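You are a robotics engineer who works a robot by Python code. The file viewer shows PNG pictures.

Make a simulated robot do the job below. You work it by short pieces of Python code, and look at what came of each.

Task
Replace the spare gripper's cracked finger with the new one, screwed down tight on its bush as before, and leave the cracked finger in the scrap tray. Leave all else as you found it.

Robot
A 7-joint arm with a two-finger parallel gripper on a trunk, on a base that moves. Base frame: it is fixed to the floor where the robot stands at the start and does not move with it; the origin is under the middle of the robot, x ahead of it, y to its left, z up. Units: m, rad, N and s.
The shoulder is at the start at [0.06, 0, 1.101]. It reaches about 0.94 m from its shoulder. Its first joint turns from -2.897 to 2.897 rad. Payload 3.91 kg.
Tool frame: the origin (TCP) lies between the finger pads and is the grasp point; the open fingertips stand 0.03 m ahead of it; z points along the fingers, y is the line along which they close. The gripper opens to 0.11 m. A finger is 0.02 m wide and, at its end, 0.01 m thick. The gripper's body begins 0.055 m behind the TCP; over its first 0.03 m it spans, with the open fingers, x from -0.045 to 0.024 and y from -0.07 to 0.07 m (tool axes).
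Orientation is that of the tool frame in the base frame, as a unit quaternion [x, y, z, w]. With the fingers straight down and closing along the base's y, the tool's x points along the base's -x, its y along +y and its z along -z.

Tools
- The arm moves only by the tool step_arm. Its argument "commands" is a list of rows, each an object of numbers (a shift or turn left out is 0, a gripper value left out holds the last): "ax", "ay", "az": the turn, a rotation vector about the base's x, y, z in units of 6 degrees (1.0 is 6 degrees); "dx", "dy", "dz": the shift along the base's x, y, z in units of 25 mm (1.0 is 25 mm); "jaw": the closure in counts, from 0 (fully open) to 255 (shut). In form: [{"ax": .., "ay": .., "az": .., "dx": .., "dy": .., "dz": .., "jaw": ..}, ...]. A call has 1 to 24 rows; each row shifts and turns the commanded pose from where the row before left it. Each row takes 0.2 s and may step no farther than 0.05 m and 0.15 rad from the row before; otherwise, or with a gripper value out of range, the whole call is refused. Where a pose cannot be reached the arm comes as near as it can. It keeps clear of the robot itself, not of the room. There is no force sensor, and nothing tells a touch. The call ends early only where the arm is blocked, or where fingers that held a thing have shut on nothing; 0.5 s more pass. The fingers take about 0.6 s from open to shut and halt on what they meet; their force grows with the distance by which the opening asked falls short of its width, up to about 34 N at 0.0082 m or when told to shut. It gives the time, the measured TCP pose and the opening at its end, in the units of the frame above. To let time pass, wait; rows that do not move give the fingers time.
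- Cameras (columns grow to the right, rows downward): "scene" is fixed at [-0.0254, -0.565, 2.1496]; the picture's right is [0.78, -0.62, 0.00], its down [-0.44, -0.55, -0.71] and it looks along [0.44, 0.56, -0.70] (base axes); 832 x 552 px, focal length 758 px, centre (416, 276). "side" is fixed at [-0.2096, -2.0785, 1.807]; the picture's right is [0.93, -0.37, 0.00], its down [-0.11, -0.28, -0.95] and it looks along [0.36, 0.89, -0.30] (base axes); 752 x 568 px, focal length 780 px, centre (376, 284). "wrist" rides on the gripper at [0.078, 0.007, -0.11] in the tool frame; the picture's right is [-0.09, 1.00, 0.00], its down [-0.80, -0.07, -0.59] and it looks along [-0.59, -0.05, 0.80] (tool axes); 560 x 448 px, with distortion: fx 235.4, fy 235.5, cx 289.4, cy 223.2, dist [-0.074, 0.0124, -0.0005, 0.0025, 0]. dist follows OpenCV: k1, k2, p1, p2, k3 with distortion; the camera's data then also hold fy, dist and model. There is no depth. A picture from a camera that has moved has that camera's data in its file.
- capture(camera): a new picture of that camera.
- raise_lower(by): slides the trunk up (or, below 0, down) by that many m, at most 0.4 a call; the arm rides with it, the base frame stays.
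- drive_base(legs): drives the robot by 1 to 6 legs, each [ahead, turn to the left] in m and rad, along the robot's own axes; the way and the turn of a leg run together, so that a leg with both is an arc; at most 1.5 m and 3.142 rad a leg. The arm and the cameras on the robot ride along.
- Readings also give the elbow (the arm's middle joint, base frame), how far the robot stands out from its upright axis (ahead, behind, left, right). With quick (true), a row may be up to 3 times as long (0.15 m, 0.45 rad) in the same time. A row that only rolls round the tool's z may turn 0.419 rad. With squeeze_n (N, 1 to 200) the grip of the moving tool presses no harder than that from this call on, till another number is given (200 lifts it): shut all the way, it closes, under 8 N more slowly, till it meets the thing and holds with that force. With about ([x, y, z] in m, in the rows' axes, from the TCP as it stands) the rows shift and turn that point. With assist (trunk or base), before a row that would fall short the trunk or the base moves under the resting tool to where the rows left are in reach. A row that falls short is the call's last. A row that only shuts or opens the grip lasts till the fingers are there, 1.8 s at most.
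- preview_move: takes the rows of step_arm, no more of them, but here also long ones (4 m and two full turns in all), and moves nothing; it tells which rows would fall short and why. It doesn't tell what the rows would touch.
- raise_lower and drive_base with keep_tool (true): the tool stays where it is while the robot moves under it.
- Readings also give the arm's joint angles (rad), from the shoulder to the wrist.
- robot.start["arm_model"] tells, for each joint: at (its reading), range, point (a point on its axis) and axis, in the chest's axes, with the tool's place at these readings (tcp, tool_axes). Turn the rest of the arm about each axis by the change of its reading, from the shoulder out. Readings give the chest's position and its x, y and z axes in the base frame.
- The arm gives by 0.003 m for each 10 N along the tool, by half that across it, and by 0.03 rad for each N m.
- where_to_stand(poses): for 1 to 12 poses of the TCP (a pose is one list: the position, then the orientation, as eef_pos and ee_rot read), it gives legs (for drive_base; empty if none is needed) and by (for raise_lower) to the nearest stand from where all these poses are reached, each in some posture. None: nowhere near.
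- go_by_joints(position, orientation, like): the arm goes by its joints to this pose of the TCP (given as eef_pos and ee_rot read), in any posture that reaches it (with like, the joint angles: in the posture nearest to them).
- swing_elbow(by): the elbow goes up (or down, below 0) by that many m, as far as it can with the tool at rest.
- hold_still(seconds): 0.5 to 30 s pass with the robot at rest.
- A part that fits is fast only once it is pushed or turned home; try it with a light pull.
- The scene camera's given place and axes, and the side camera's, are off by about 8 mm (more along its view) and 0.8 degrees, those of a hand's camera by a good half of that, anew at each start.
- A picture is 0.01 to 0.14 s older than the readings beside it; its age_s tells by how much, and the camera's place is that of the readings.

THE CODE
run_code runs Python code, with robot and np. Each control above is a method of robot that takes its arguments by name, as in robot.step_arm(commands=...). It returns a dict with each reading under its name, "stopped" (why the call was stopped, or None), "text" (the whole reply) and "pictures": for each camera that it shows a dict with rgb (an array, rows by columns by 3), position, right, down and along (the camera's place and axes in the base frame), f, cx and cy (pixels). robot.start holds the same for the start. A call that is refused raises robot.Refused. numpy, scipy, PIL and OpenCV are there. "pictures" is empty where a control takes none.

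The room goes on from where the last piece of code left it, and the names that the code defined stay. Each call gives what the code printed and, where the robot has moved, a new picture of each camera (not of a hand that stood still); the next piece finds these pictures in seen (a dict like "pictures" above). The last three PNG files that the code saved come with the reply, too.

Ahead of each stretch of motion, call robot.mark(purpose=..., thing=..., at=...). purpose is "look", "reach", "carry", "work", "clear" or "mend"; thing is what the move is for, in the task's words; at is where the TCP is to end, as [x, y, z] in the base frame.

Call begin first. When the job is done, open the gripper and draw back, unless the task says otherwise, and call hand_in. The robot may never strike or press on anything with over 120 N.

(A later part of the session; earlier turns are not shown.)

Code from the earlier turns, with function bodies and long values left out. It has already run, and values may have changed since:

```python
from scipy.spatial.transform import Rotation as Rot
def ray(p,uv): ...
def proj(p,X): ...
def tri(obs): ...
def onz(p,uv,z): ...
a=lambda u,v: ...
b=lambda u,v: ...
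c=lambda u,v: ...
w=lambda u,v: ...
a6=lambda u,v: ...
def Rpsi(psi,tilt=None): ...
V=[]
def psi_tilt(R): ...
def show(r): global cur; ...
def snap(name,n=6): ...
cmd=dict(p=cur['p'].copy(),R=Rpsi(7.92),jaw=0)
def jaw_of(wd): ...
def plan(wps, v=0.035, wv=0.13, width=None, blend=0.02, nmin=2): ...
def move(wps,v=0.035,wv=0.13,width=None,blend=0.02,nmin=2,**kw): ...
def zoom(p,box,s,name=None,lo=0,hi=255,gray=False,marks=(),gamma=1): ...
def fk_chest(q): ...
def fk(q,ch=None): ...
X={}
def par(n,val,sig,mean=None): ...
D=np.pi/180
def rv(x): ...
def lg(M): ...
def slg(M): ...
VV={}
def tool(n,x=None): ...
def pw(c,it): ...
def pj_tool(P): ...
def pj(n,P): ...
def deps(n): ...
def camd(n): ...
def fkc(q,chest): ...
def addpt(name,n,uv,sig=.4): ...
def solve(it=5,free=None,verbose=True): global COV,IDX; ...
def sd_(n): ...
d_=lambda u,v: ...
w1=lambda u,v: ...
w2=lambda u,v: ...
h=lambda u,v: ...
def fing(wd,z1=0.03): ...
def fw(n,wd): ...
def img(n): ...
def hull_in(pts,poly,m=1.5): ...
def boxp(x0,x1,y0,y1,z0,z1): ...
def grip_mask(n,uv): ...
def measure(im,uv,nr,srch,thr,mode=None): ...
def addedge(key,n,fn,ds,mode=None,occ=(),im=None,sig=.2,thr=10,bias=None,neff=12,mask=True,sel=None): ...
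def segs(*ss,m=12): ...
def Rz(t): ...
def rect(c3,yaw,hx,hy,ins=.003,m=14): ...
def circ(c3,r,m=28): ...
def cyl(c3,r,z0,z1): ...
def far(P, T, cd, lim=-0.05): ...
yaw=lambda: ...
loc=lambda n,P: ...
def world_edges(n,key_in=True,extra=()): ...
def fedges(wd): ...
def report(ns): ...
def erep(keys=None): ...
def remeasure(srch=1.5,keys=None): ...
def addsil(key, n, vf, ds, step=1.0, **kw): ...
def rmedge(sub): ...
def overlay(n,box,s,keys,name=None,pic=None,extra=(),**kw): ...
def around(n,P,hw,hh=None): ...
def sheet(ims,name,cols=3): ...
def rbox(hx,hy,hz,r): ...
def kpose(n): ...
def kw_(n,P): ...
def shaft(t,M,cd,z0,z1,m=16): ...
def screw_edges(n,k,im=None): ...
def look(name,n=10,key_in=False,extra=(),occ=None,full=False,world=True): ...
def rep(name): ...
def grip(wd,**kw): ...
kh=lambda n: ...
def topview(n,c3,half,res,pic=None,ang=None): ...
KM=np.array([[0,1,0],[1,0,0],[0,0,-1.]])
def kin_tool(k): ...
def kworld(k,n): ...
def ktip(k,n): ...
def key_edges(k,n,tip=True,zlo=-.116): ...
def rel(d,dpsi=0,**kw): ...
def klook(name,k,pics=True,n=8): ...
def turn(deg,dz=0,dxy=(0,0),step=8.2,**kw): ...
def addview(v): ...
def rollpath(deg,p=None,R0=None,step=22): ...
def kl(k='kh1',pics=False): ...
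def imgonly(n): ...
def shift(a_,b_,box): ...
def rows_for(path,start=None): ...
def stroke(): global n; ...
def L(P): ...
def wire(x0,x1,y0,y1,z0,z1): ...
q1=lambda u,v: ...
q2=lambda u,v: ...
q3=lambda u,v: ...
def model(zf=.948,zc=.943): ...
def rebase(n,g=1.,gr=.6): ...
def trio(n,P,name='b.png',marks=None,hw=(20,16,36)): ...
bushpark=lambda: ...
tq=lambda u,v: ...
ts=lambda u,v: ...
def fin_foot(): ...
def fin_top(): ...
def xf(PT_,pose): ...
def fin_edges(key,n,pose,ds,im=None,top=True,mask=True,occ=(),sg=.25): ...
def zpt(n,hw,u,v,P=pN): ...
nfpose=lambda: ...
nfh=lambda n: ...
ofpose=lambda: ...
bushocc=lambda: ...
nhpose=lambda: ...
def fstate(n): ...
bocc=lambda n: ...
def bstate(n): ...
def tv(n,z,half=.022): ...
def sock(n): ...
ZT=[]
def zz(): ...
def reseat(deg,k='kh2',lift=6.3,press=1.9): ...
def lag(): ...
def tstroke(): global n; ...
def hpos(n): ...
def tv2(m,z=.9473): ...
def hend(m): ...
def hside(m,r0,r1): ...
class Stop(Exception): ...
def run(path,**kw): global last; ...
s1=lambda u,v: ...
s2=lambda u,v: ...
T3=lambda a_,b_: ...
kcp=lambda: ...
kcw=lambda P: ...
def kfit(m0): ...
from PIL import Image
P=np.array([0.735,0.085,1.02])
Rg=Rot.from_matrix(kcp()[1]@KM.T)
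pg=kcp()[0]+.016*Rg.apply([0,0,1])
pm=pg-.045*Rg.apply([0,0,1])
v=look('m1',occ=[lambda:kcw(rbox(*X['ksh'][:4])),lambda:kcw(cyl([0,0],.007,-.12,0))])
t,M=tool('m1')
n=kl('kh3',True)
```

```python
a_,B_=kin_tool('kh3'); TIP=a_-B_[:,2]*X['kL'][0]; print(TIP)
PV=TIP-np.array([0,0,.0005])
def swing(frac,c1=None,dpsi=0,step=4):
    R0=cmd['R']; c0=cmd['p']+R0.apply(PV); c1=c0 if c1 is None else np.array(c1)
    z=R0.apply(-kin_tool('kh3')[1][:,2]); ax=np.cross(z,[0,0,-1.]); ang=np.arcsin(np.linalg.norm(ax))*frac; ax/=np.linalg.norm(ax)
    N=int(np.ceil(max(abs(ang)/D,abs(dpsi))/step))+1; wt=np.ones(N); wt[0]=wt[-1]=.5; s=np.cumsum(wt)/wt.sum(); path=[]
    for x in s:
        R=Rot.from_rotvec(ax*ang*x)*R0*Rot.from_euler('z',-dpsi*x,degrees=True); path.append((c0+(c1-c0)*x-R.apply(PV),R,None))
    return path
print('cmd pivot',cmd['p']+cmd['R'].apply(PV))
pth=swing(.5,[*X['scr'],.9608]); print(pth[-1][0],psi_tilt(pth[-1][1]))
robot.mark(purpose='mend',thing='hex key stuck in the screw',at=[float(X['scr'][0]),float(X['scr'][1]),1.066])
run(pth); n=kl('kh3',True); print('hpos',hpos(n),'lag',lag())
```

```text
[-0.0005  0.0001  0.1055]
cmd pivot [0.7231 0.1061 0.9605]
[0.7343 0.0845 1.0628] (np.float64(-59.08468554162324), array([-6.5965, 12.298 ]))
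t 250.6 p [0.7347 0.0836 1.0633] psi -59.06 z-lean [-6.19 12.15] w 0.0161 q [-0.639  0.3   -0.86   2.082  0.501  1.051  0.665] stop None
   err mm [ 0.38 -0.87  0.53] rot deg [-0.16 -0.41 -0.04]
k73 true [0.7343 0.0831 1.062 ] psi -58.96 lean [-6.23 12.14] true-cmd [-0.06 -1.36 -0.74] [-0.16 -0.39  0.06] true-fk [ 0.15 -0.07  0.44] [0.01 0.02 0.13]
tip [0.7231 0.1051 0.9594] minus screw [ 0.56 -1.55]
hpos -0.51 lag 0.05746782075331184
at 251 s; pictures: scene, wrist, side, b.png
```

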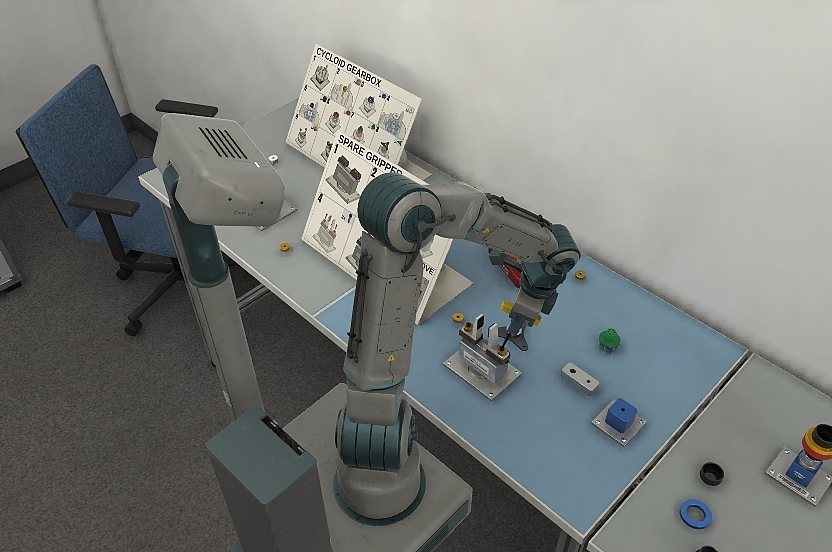

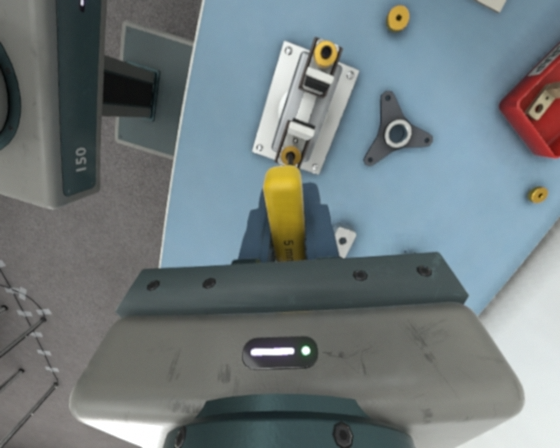

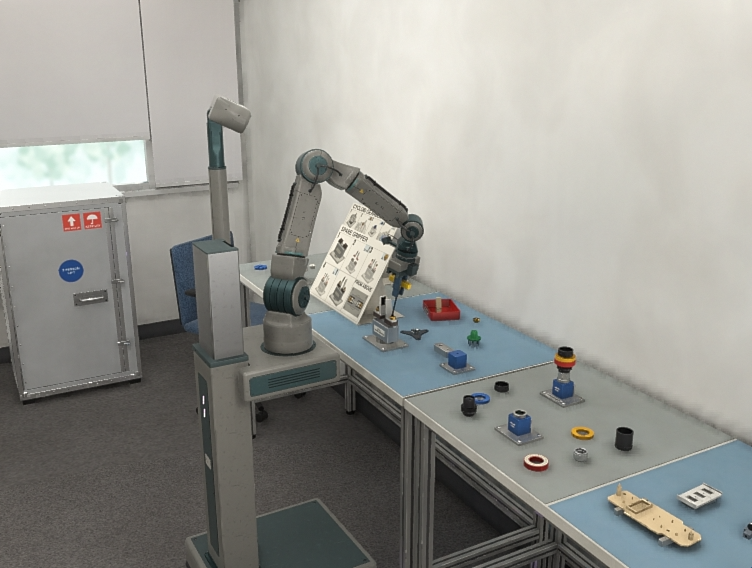

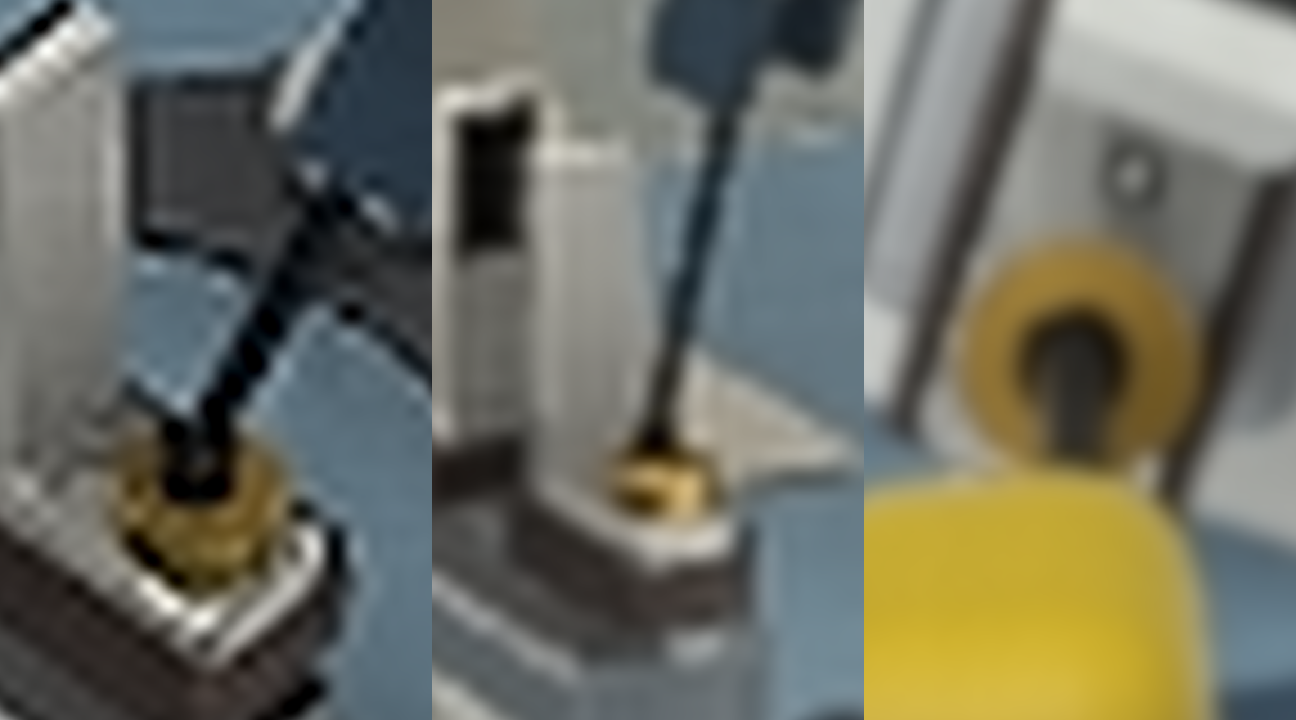

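```python
def refit(k_old,k_new,n,tip=False):
    par(k_new,X[k_old],[.0006,.0002,.001,.005,.03,.01]); key_edges(k_new,n,tip=tip,zlo=-.116 if tip else -.108)
    for s_ in (3,2,1.2): remeasure(s_,[k_new+'h',k_new+'s',k_new+'t']); solve(2,[k_new,'v_'+n],False)
    report([k_new]); erep([k_new]); print('tip',ktip(k_new,n).round(4))
    a_,B_=kin_tool(k_new); return a_-B_[:,2]*X['kL'][0]
TIP=refit('kh3','kh4',n); PV=TIP-np.array([0,0,.0005]); KH='kh4'
def swing(frac,c1=None,dpsi=0,step=4):
    R0=cmd['R']; c0=cmd['p']+R0.apply(PV); c1=c0 if c1 is None else np.array(c1)
    z=R0.apply(-kin_tool(KH)[1][:,2]); ax=np.cross(z,[0,0,-1.]); ang=np.arcsin(np.linalg.norm(ax))*frac; ax/=np.linalg.norm(ax)
    N=int(np.ceil(max(abs(ang)/D,abs(dpsi))/step))+1; wt=np.ones(N); wt[0]=wt[-1]=.5; s=np.cumsum(wt)/wt.sum(); path=[]
    for x in s:
        R=Rot.from_rotvec(ax*ang*x)*R0*Rot.from_euler('z',-dpsi*x,degrees=True); path.append((c0+(c1-c0)*x-R.apply(PV),R,None))
    return path
print('cmd pivot',cmd['p']+cmd['R'].apply(PV))
assert np.linalg.norm(ktip('kh4',n)[:2]-X['scr'])<.0012
run(swing(1,[*X['scr'],.9615])); n=kl(KH,True); print('hpos',hpos(n),'lag',lag())
```

```text
kh4 [  0.25   0.02 -16.35  -4.01   9.94  -1.69] [0.24 0.15 0.62 1.59 3.46 5.25]
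{'kh4h_k73@tool': (52, -0.02, 0.17), 'kh4s_k73@tool': (11, 0.11, 0.14), 'kh4s_k73@scene': (37, 0.03, 0.29), 'kh4s_k73@side': (48, -0.14, 0.11)}
tip [0.7225 0.107  0.9598]
cmd pivot [0.7219 0.1085 0.9612]
t 252.1 p [0.7222 0.1058 1.0681] psi -59.23 z-lean [ 0.17 -0.63] w 0.016 q [-0.915  0.211 -0.929  2.149  0.208  0.873  1.035] stop None
   err mm [-0.48 -0.4   1.48] rot deg [-0.02 -0.08 -0.04]
k74 true [0.7227 0.106  1.0664] psi -59.11 lean [ 0.2  -0.53] true-cmd [ 0.05 -0.18 -0.19] [ 0.07 -0.1   0.09] true-fk [0.24 1.07 0.56] [-0.04  0.01  0.14]
tip [0.7228 0.1066 0.9608] minus screw [ 0.23 -0.05]
hpos -0.4 lag 0.08569416271111421
at 252 s; pictures: scene, wrist, side, b.png
```

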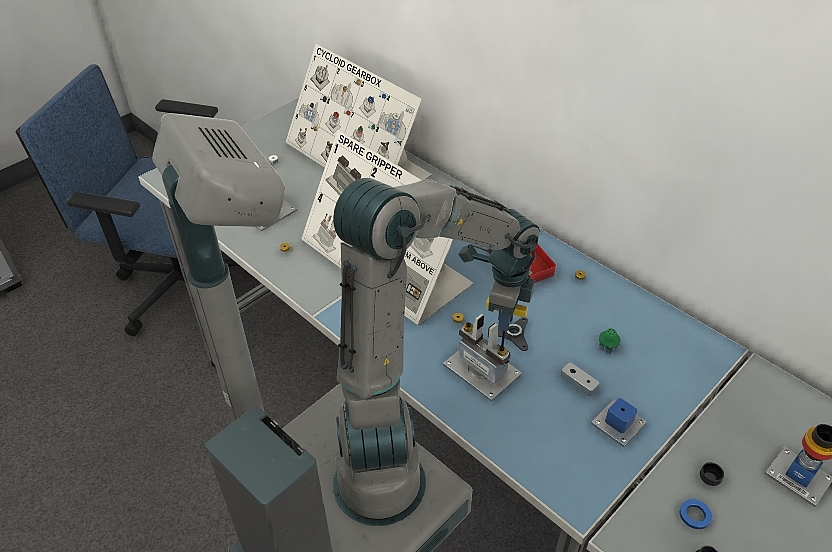

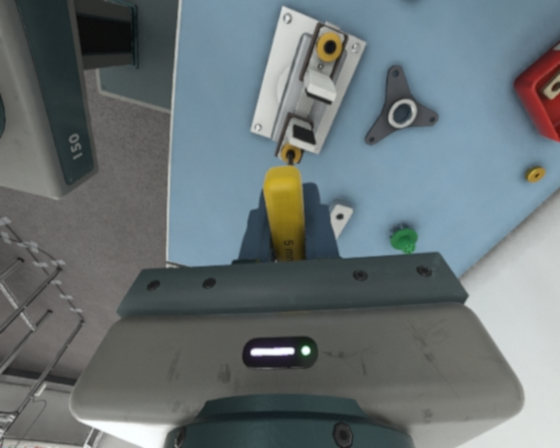

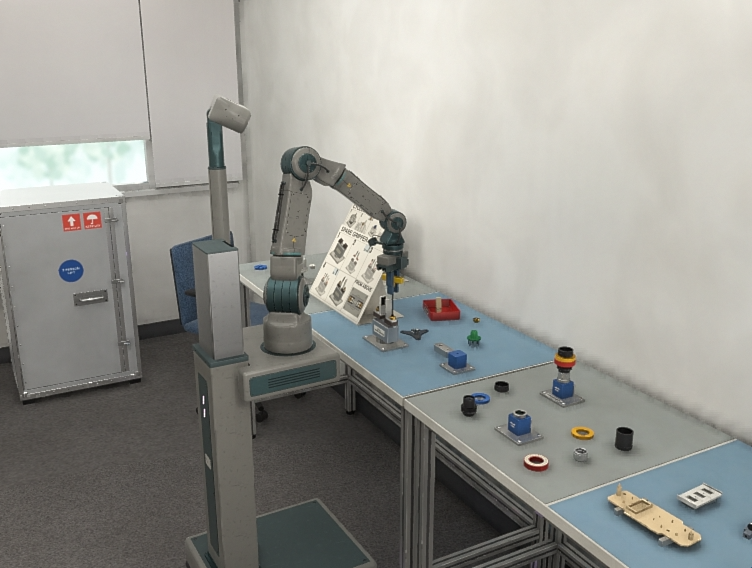

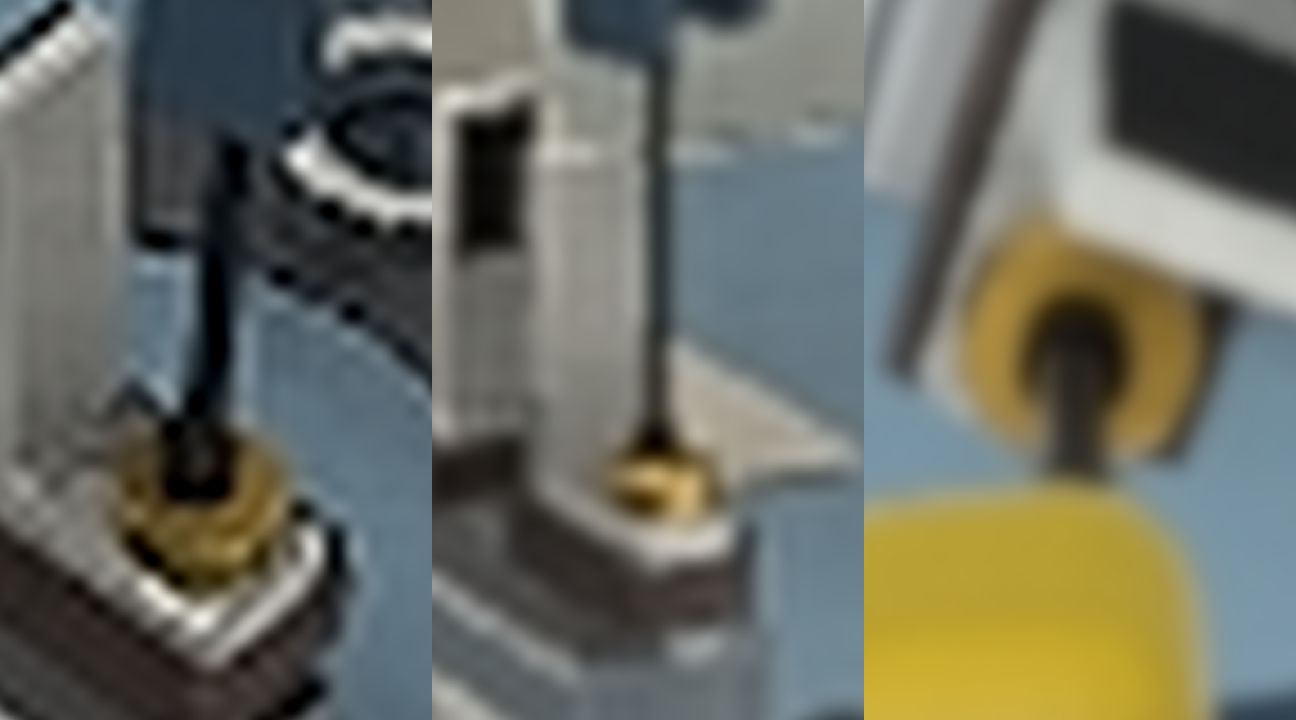

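```python
z0=zz(); rel([0,0,3],v=.0015); n=kl(KH,True); print('rose',zz()-z0,'hpos',hpos(n),'lag',lag())
```

```text
t 252.8 p [0.7237 0.1065 1.0671] psi -59.23 z-lean [ 0.17 -0.63] w 0.016 q [-0.918  0.209 -0.93   2.145  0.202  0.88   1.04 ] stop None
   err mm [ 1.02  0.3  -2.52] rot deg [-0.02 -0.08 -0.04]
k75 true [0.723  0.1064 1.0675] psi -59.10 lean [ 0.1  -0.58] true-cmd [ 0.33  0.17 -2.1 ] [ 0.03 -0.01  0.09] true-fk [ 0.51  1.17 -0.06] [ 0.05 -0.01  0.06]
tip [0.7229 0.1068 0.9619] minus screw [0.34 0.22]
rose 1.0665511512327157 hpos -0.44 lag 0.092901208505888
at 253 s; pictures: scene, wrist, side, b.png
```

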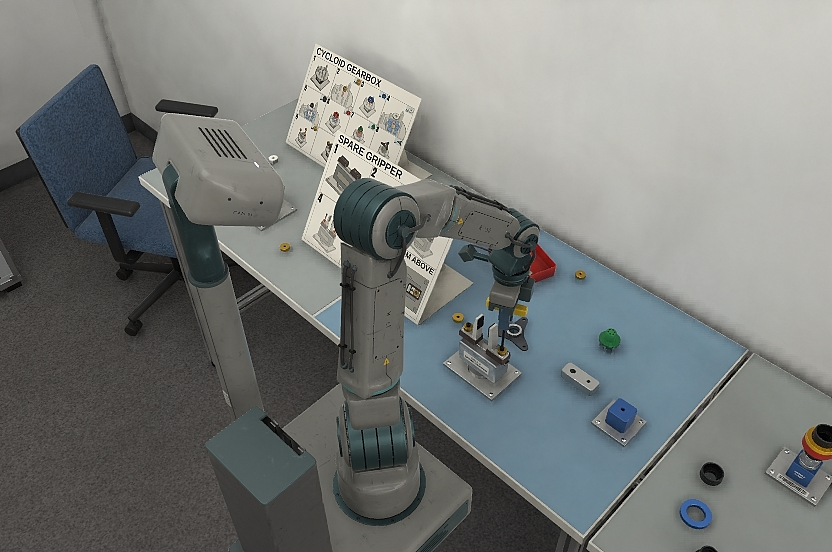

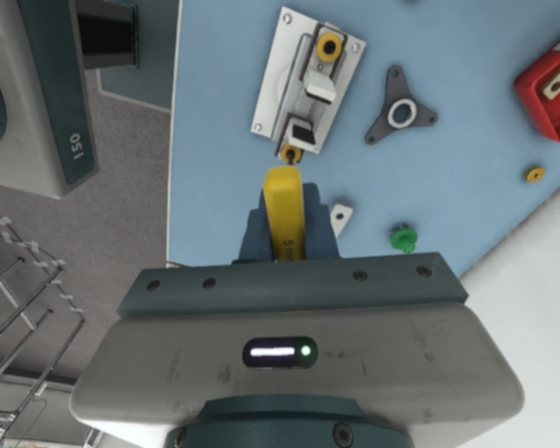

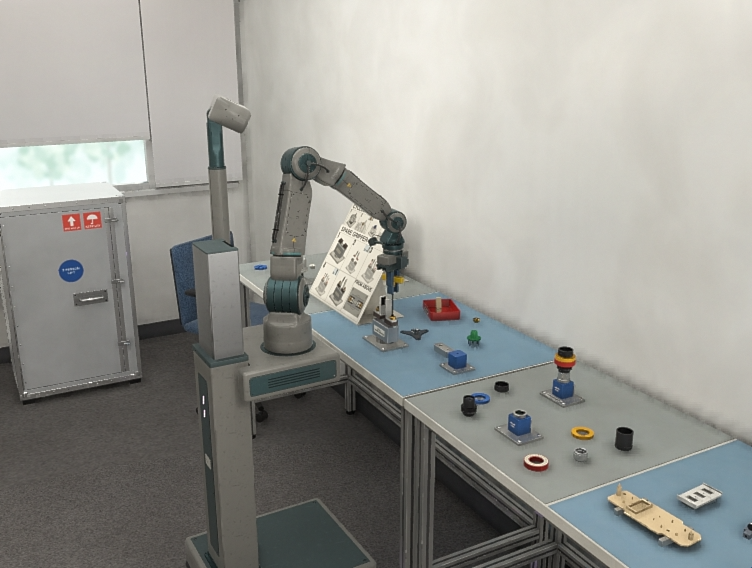

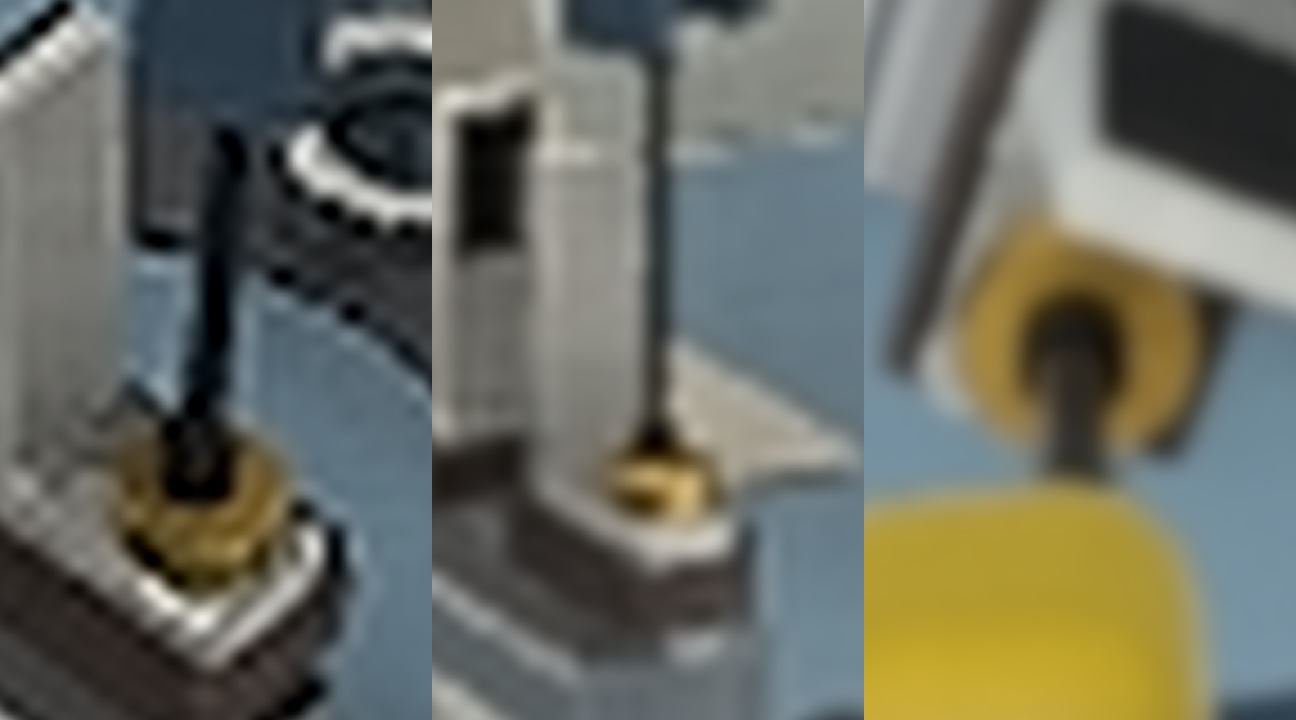

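```python
z0=zz(); turn(-8,dz=1,step=3); n=kl(KH,True); print('rose',zz()-z0,'hpos',hpos(n),'lag',lag())
```

```text
t 253.7 p [0.7232 0.1069 1.069 ] psi -66.84 z-lean [ 0.07 -0.73] w 0.016 q [-0.97   0.222 -0.993  2.14   0.223  0.892  1.155] stop None
   err mm [ 0.57  0.71 -1.62] rot deg [-0.12 -0.05  0.35]
k76 true [0.7229 0.1067 1.0694] psi -66.33 lean [-0.01 -0.7 ] true-cmd [ 0.24  0.52 -1.25] [-0.08  0.03  0.86] true-fk [-1.45  0.71  0.64] [-0.02  0.04  0.68]
tip [0.7227 0.107  0.9638] minus screw [0.18 0.36]
rose 2.1587609723580954 hpos -0.4 lag 0.8593644156113931
at 254 s; pictures: scene, wrist, side, b.png
```

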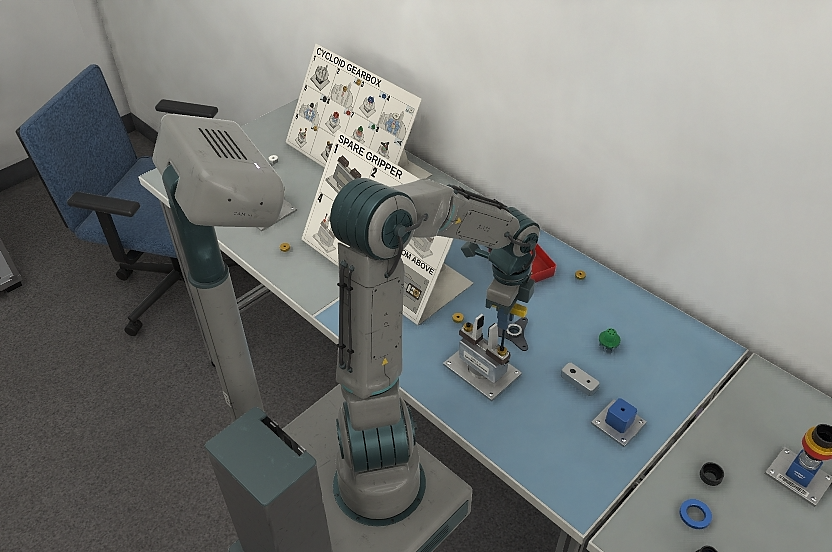

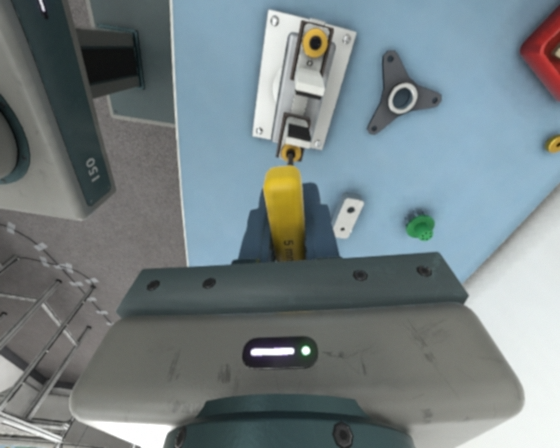

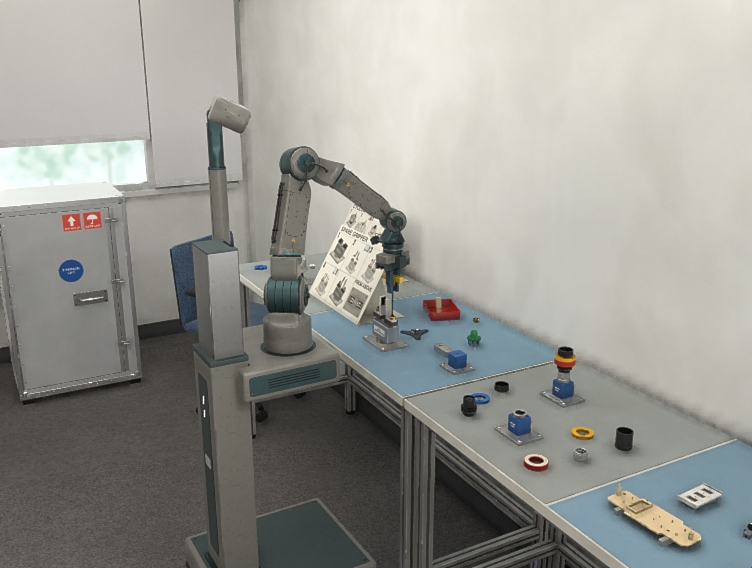

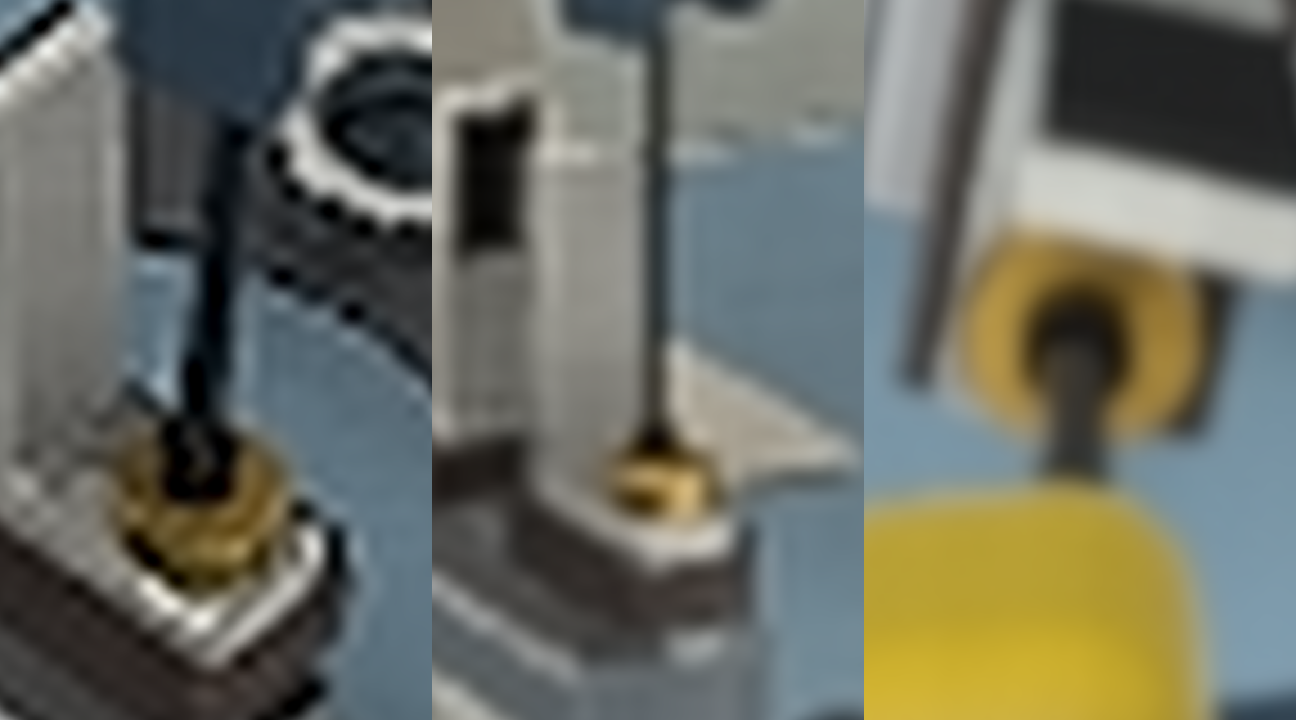

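```python
z0=zz(); rel([0,0,5],v=.0025); n=kl(KH,True); print('rose',zz()-z0,'hpos',hpos(n),'lag',lag())
ims=[zoom(VV[m][c_],around(c_,[*X['scr'],.96],12,14),16) for c_ in['scene','side'] for m in ['k69','k74','k76',n]]
sheet(ims,'a.png',4)
```

```text
t 254.6 p [0.7229 0.106  1.0758] psi -66.84 z-lean [ 0.13 -0.63] w 0.016 q [-0.981  0.208 -0.998  2.135  0.208  0.904  1.171] stop None
   err mm [ 0.27 -0.19  0.18] rot deg [-0.02 -0.12  0.35]
k77 true [0.7222 0.1068 1.0752] psi -66.83 lean [ 0.06 -0.54] true-cmd [-0.41  0.65 -0.43] [ 0.08 -0.05  0.36] true-fk [ 0.85  0.01 -0.1 ] [ 0.08 -0.04  0.17]
tip [0.7222 0.1074 0.9696] minus screw [-0.33  0.78]
rose 5.361143844852677 hpos -0.42 lag 0.35647237056773123
at 255 s; pictures: scene, wrist, side, b.png, a.png
```

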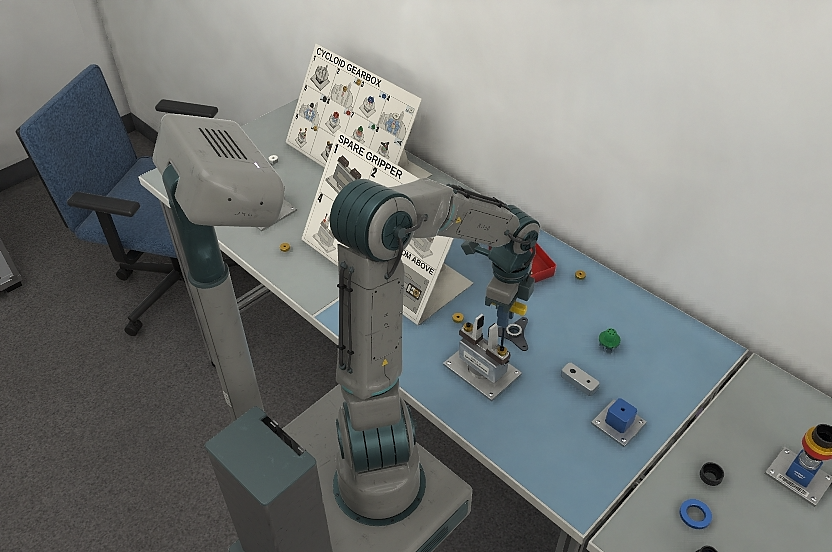

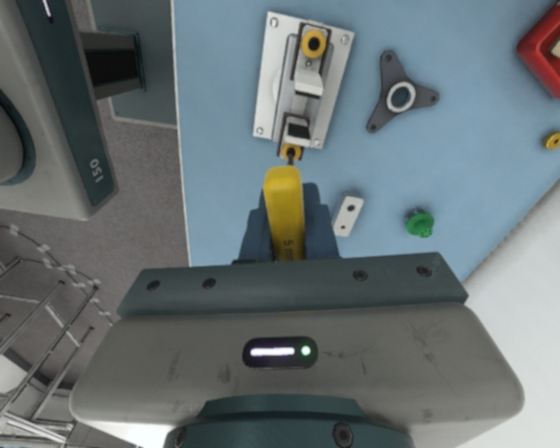

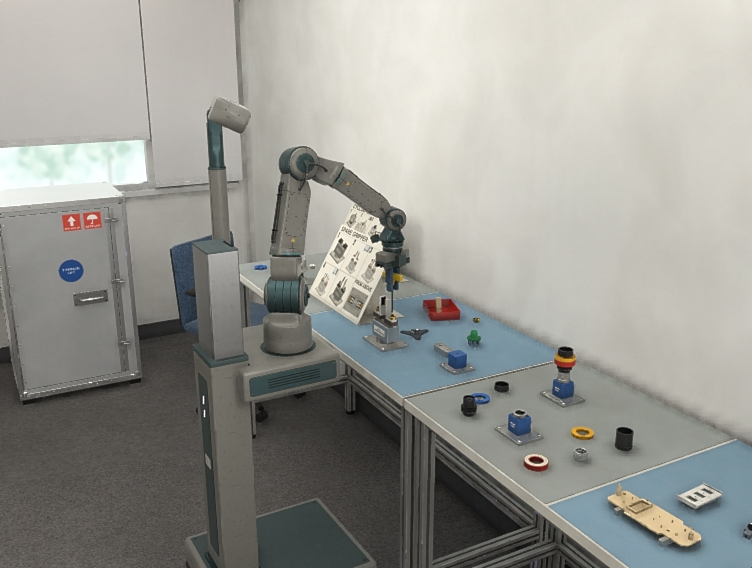

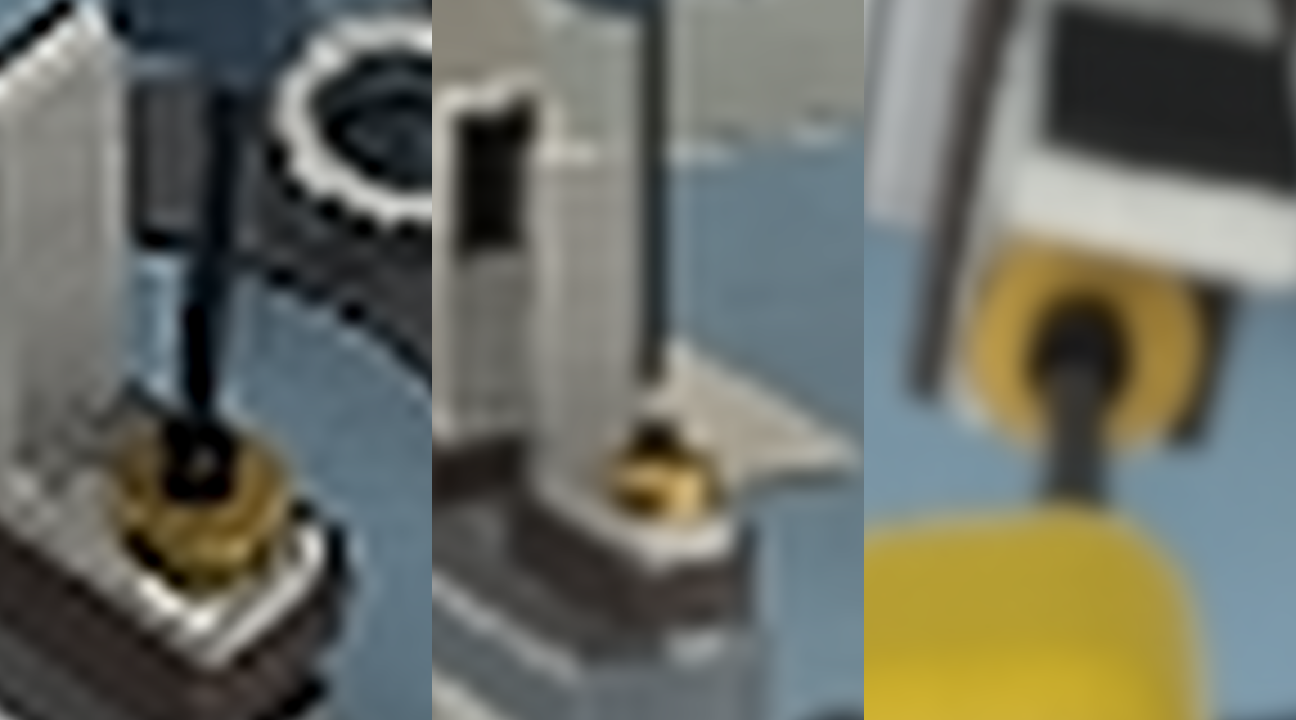

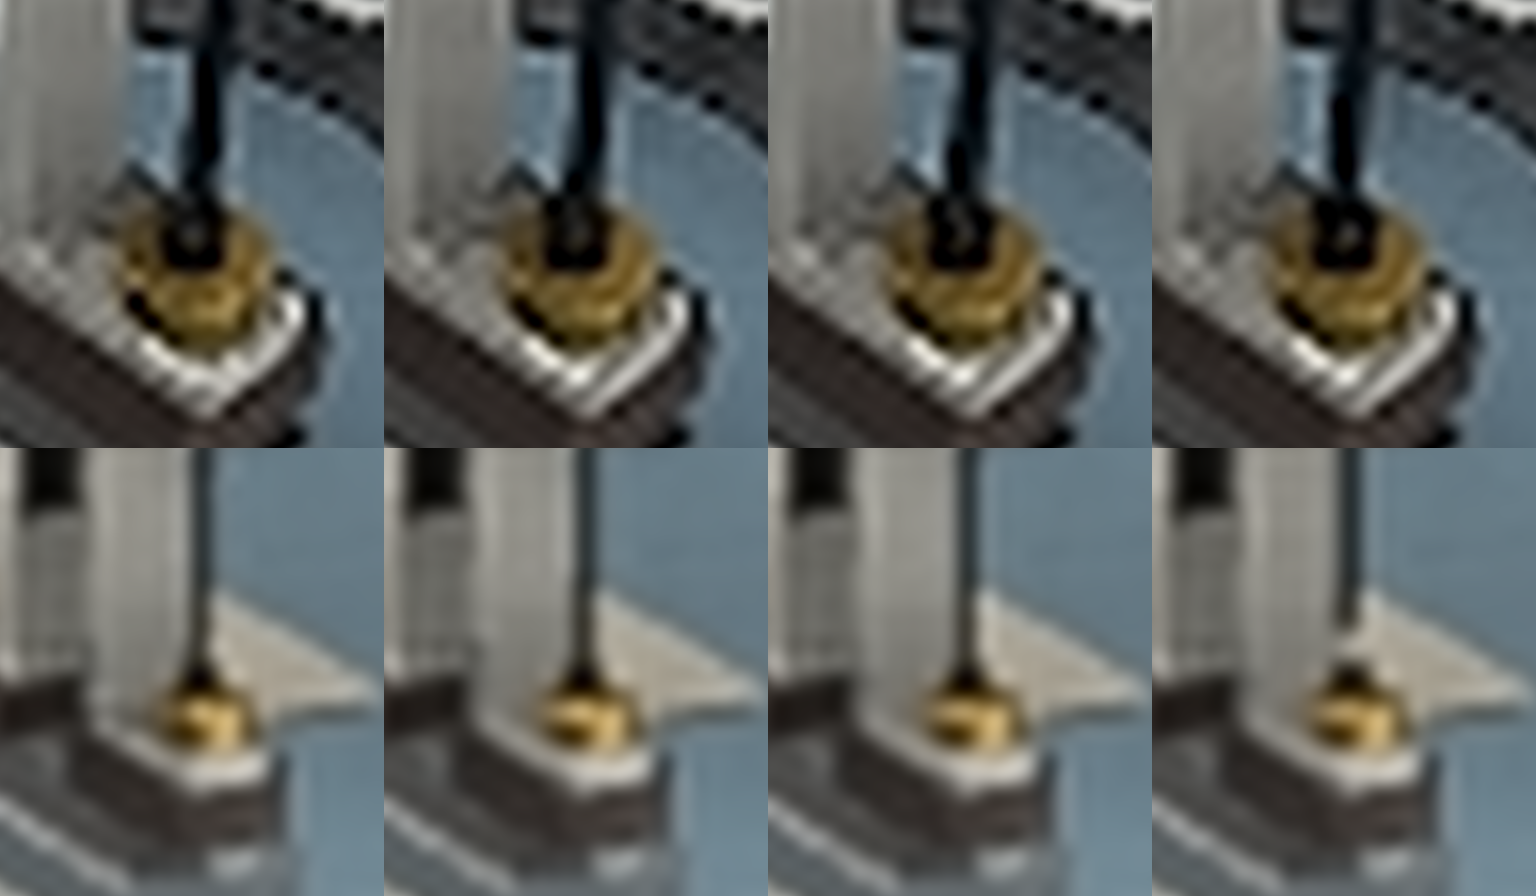

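```python
print([v['name'] for v in V])
for i in range(56,78):
    m='k%d'%i
    if m in VV:
        t,M=tool(m); print(m,'t',VV[m]['st']['t'],t.round(4),'psi %.1f'%psi_tilt(Rot.from_matrix(M))[0],'cmd %.1f'%psi_tilt(VV[m]['cmd']['R'])[0],'dz %.2f'%((t[2]-VV[m]['cmd']['p'][2])*1e3),'hpos',hpos(m),'w',VV[m]['st']['w'])
print(ZT)
```

```text
['start', 'drive', 'way1', 'way2', 'abovekey', 'atkey', 'keygrip', 'k_above', 'k1', 'k2', 'k3', 'k4', 'k5', 'k6', 'k7', 'k8', 'k9', 'k10', 'k11', 'k12', 'k13', 'k14', 'k15', 'k16', 'k17', 'k18', 'k19', 'k20', 'k21', 'k22', 'k23', 'k24', 'k25', 'k26', 'k27', 'k28', 'kret', 'kin', 'bush0', 'bush1', 'bush2', 'bush3', 'bush4', 'park0', 'park1', 'cf0', 'cf1', 'cf2', 'tray0', 'tray1', 'car0', 'nf0', 'nf1', 'nf2', 'nf3', 'nf4', 'nf5', 'nf6', 'pb0', 'pb1', 'pb2', 'pb3', 'pb4', 'pb5', 'pb6', 'pb7', 'pb8', 'key2a', 'key2b', 'key2c', 'key2d', 'k29', 'k30', 'k31', 'k32', 'k33', 'k34', 'k35', 'k36', 'k37', 'k38', 'k39', 'k40', 'k41', 'k42', 'k43', 'k44', 'k45', 'k46', 'k47', 'k48', 'k49', 'k50', 'k51', 'k52', 'k53', 'k54', 'k55', 'k56', 'k57', 'k58', 'k59', 'k60', 'k61', 'k62', 'k63', 'k64', 'k65', 'k66', 'k67', 'k68', 'k69', 'k70', 'k71', 'kret2', 'm0', 'm1', 'k72', 'k73', 'k74', 'k75', 'k76', 'k77']
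k56 t 226.7 [0.7221 0.1064 1.0631] psi -112.4 cmd -112.3 dz 1.99 hpos -0.35 w 0.0159
k57 t 227.5 [0.7219 0.1064 1.0632] psi -121.8 cmd -122.3 dz 2.06 hpos -0.37 w 0.0159
k58 t 228.3 [0.7222 0.1062 1.0632] psi -132.2 cmd -132.3 dz 2.15 hpos -0.38 w 0.0159
k59 t 229.2 [0.722  0.1066 1.063 ] psi -142.3 cmd -142.3 dz 1.94 hpos -0.38 w 0.0159
k60 t 230.0 [0.7216 0.1062 1.0629] psi -151.7 cmd -152.3 dz 1.90 hpos -0.34 w 0.0159
k61 t 230.7 [0.7215 0.1064 1.0628] psi -161.6 cmd -162.3 dz 1.80 hpos -0.41 w 0.0159
k62 t 231.4 [0.7221 0.1068 1.0627] psi -171.6 cmd -172.3 dz 1.77 hpos -0.49 w 0.0159
k63 t 232.1 [0.7216 0.1062 1.0627] psi 178.3 cmd 177.7 dz 1.77 hpos -0.75 w 0.016
k64 t 232.8 [0.7218 0.1073 1.0629] psi 168.7 cmd 167.7 dz 1.99 hpos -0.84 w 0.016
k65 t 233.5 [0.7222 0.1062 1.0627] psi 158.8 cmd 157.7 dz 1.81 hpos -0.95 w 0.016
k66 t 237.1 [0.721  0.1064 1.0695] psi -20.6 cmd -19.8 dz -1.16 hpos -0.83 w 0.016
k67 t 238.4 [0.7232 0.1067 1.0632] psi -20.2 cmd -19.8 dz 1.94 hpos -0.76 w 0.016
k68 t 239.4 [0.7223 0.1069 1.0629] psi -30.4 cmd -31.8 dz 2.20 hpos -0.97 w 0.016
k69 t 240.5 [0.7219 0.1072 1.0628] psi -40.8 cmd -41.8 dz 2.12 hpos -1.35 w 0.0159
k70 t 241.3 [0.7225 0.1069 1.0629] psi -49.3 cmd -51.8 dz 2.26 hpos -1.41 w 0.0159
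k71 t 243.4 [0.7226 0.107  1.0694] psi -49.0 cmd -49.3 dz -12.76 hpos 0.02 w 0.0161
k72 t 249.2 [0.7451 0.0637 1.0537] psi -58.8 cmd -58.8 dz 0.13 hpos -1.02 w 0.0161
k73 t 250.6 [0.7343 0.0831 1.062 ] psi -59.0 cmd -59.1 dz -0.74 hpos -0.51 w 0.0161
k74 t 252.1 [0.7227 0.106  1.0664] psi -59.1 cmd -59.2 dz -0.19 hpos -0.4 w 0.016
k75 t 252.8 [0.723  0.1064 1.0675] psi -59.1 cmd -59.2 dz -2.10 hpos -0.44 w 0.016
k76 t 253.7 [0.7229 0.1067 1.0694] psi -66.3 cmd -67.2 dz -1.25 hpos -0.4 w 0.016
k77 t 254.6 [0.7222 0.1068 1.0752] psi -66.8 cmd -67.2 dz -0.43 hpos -0.42 w 0.016
[np.float64(1066.88), np.float64(1066.67), np.float64(1066.17), np.float64(1065.93), np.float64(1065.8), np.float64(1065.18), np.float64(1065.34), np.float64(1065.23), np.float64(1064.34), np.float64(1064.22), np.float64(1064.22), np.float64(1063.58), np.float64(1063.38), np.float64(1063.35), np.float64(1063.26), np.float64(1063.26), np.float64(1063.53), np.float64(1063.37), np.float64(1063.36), np.float64(1063.26), np.float64(1063.27), np.float64(1062.83), np.float64(1062.97), np.float64(1063.0), np.float64(1063.07), np.float64(1062.79), np.float64(1062.73), np.float64(1062.64), np.float64(1062.65), np.float64(1062.42), np.float64(1062.58), np.float64(1062.44), np.float64(1063.34), np.float64(1062.92), np.float64(1062.9), np.float64(1063.12), np.float64(1066.49), np.float64(1067.55), np.float64(1067.55), np.float64(1069.71), np.float64(1069.71), np.float64(1075.07)]
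at 255 s; pictures: none, as the robot has not moved
```

```python
vn=snap('chk0',30)
byn={v['name']:v for v in V}
def comp(names,c_,P,hw,hh,s):
    return [zoom(byn[m][c_],around(c_,P,hw,hh),s) for m in names]
Ps=[*X['scr'],.956]
names=['drive','abovekey','kin','key2a','chk0']
sheet(comp(names,'side',Ps,9,9,20)+comp(names,'scene',Ps,9,9,20),'a.png',5)
np.set_printoptions(linewidth=200)
b=[int(x) for x in around('side',[*X['scr'],.958],4,5)]
for m in names:
    print(m); print(byn[m]['side']['f32'][b[1]:b[3],b[0]:b[2],:].mean(2).round(0).astype(int))
```

```text
drive
[[125 124 106 103 166 167 164 156]
 [115 102  86 120 170 167 163 165]
 [111 111 112 123 174 169 166 163]
 [107 111 108  72  72 106 171 167]
 [106 107  83  29   6  56 156 164]
 [103  93  54  22  45  58  86 123]
 [ 98  89 103  65 116 152 147 127]
 [106  87  66  48  84 155 148 109]
 [126 113  78  64  83 145 133 113]
 [ 77 108 116 118 128 141 147 155]]
abovekey
[[117 115  98  97 167 168 165 155]
 [107  94  79 112 171 167 164 165]
 [102 103 103 115 175 170 165 162]
 [ 98 101  98  64  72 107 171 167]
 [ 94  98  76  27   6  57 156 164]
 [ 94  90  53  23  45  57  82 122]
 [ 95  91 105  66 116 151 143 129]
 [107  88  68  48  85 155 148 114]
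 [124 109  79  65  83 146 134 113]
 [ 76 103 114 119 125 136 140 147]]
kin
[[116 115  98  98 172 171 165 155]
 [107  96  82 115 179 172 169 165]
 [103 104 104  63  65  91 169 164]
 [ 99 104 105  42   2  60 168 166]
 [ 96  97  82  41   9  56 156 162]
 [ 87  78  65  38  44  63  88 137]
 [ 95  87 101  68 116 161 157 150]
 [107  87  67  55  87 163 143 125]
 [111 103  81  73  86 152 128 116]
 [ 71 102 110 119 130 141 150 157]]
key2a
[[148 148 147 150 169 169 165 156]
 [142 142 145 151 174 170 168 165]
 [130 133 138  76  66 104 167 164]
 [126 129 137  49   3  72 175 167]
 [124 126 113  50   8  60 156 164]
 [117 103  75  47  47  63  89 130]
 [119 100  91  66 115 153 158 106]
 [133 109  68  54  83 157 169  91]
 [139 138 102  85  89 150 156 128]
 [ 83 125 139 146 156 160 167 174]]
chk0
[[127 128 130  79  64 163 170 157]
 [125 126 128 107 116 171 167 165]
 [121 122 126 131 158 167 165 161]
 [122 123 126  86  76 113 169 164]
 [122 124 118  42  11  62 153 160]
 [117 107  85  56  57  53  82 115]
 [108 101 108 131 138 132 140 103]
 [124 103  68  57  83 145 160  86]
 [137 136 101  68  89 147 153 118]
 [ 84 129 145 159 171 174 171 186]]
at 255 s; pictures: a.png
```

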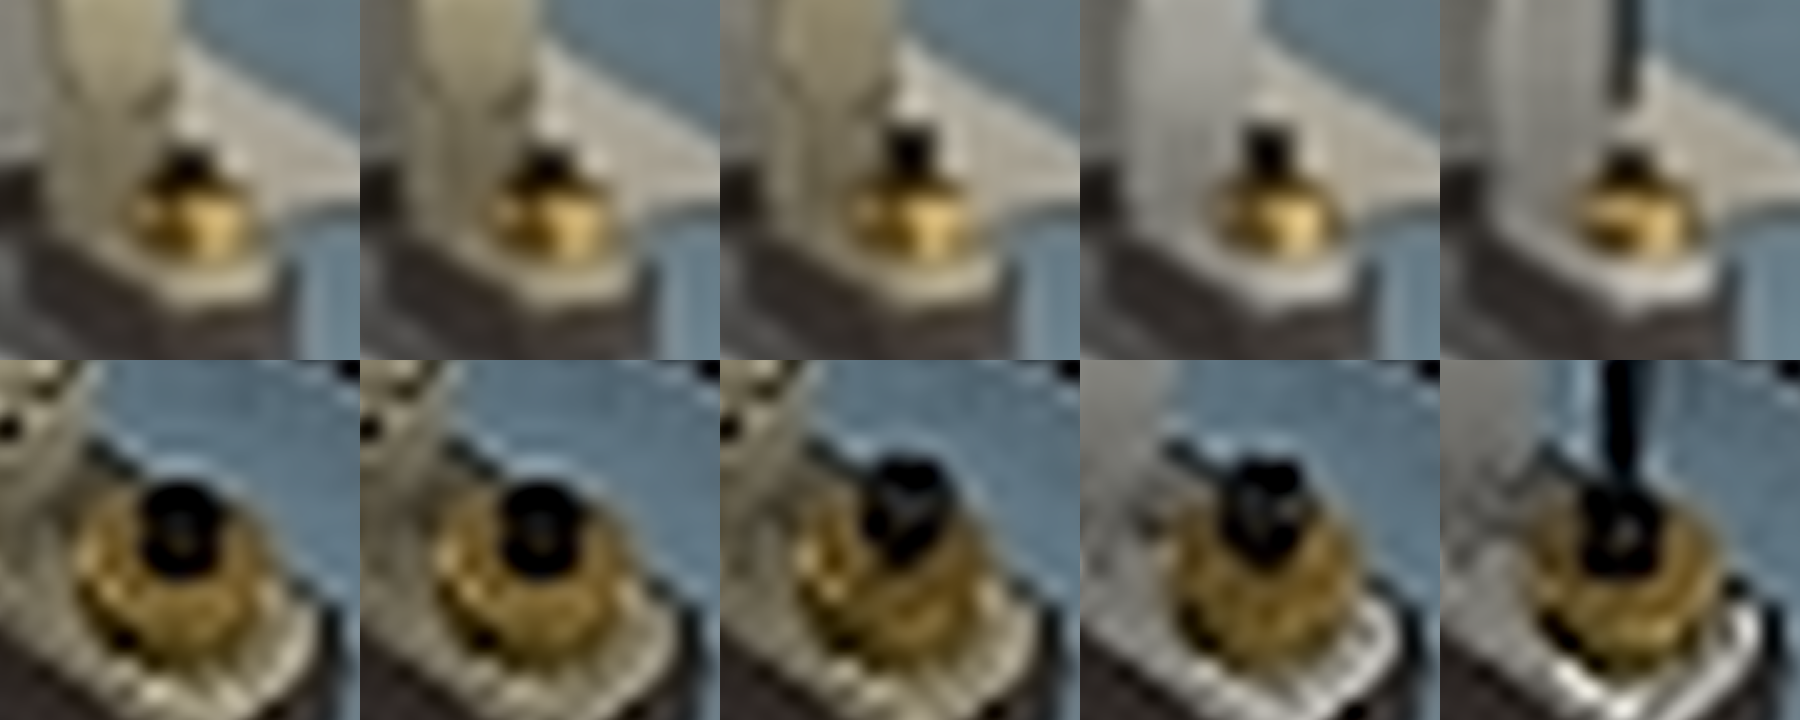

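```python
names=['k56','k65','k66','k70','k71','kret2','k74','chk0']
sheet(comp(names,'side',[*X['scr'],.965],11,16,18),'a.png',4)
sheet(comp(names,'scene',[X['scr'][0],X['scr'][1]+.008,.967],18,24,11),'b.png',4)
print([k for k in X if not k.startswith('v_')])
```

```text
['he', 'nom', 'scene', 'side', 'kin', 'intr', 'fs', 'p_gbNR', 'p_gbFR', 'p_gbFL', 'p_screwR', 'p_screwL', 'p_pS', 'p_pB', 'p_kb1', 'p_kb2', 'p_kb3', 'p_kb4', 'p_nut1', 'p_nut2', 'p_t1', 'p_t2', 'p_t3', 'p_tring', 'p_green', 'p_bluering', 'p_keyhole', 'p_keytop', 'p_newhole', 'p_newtop', 'yaw', 'kp', 'gp', 'pk', 'mat', 'ring', 'bring', 'bpw', 'bhw', 'brw', 'bpscene', 'bhscene', 'brscene', 'bpside', 'bhside', 'brside', 'fing', 'bf', 'ksh', 'k0', 'byw', 'bsw', 'byscene', 'bsscene', 'byside', 'bsside', 'scr', 'scl', 'bsh', 'bkw', 'bbw', 'bkscene', 'bbscene', 'bkside', 'bbside', 'kh1', 'kL', 'byt', 'fsh', 'nf', 'bnw', 'bnhw', 'bnpw', 'bnscene', 'bnhscene', 'bnpscene', 'of', 'nh', 'k1', 'kh2', 'kc', 'kh3', 'kh4']
at 255 s; pictures: a.png, b.png
```

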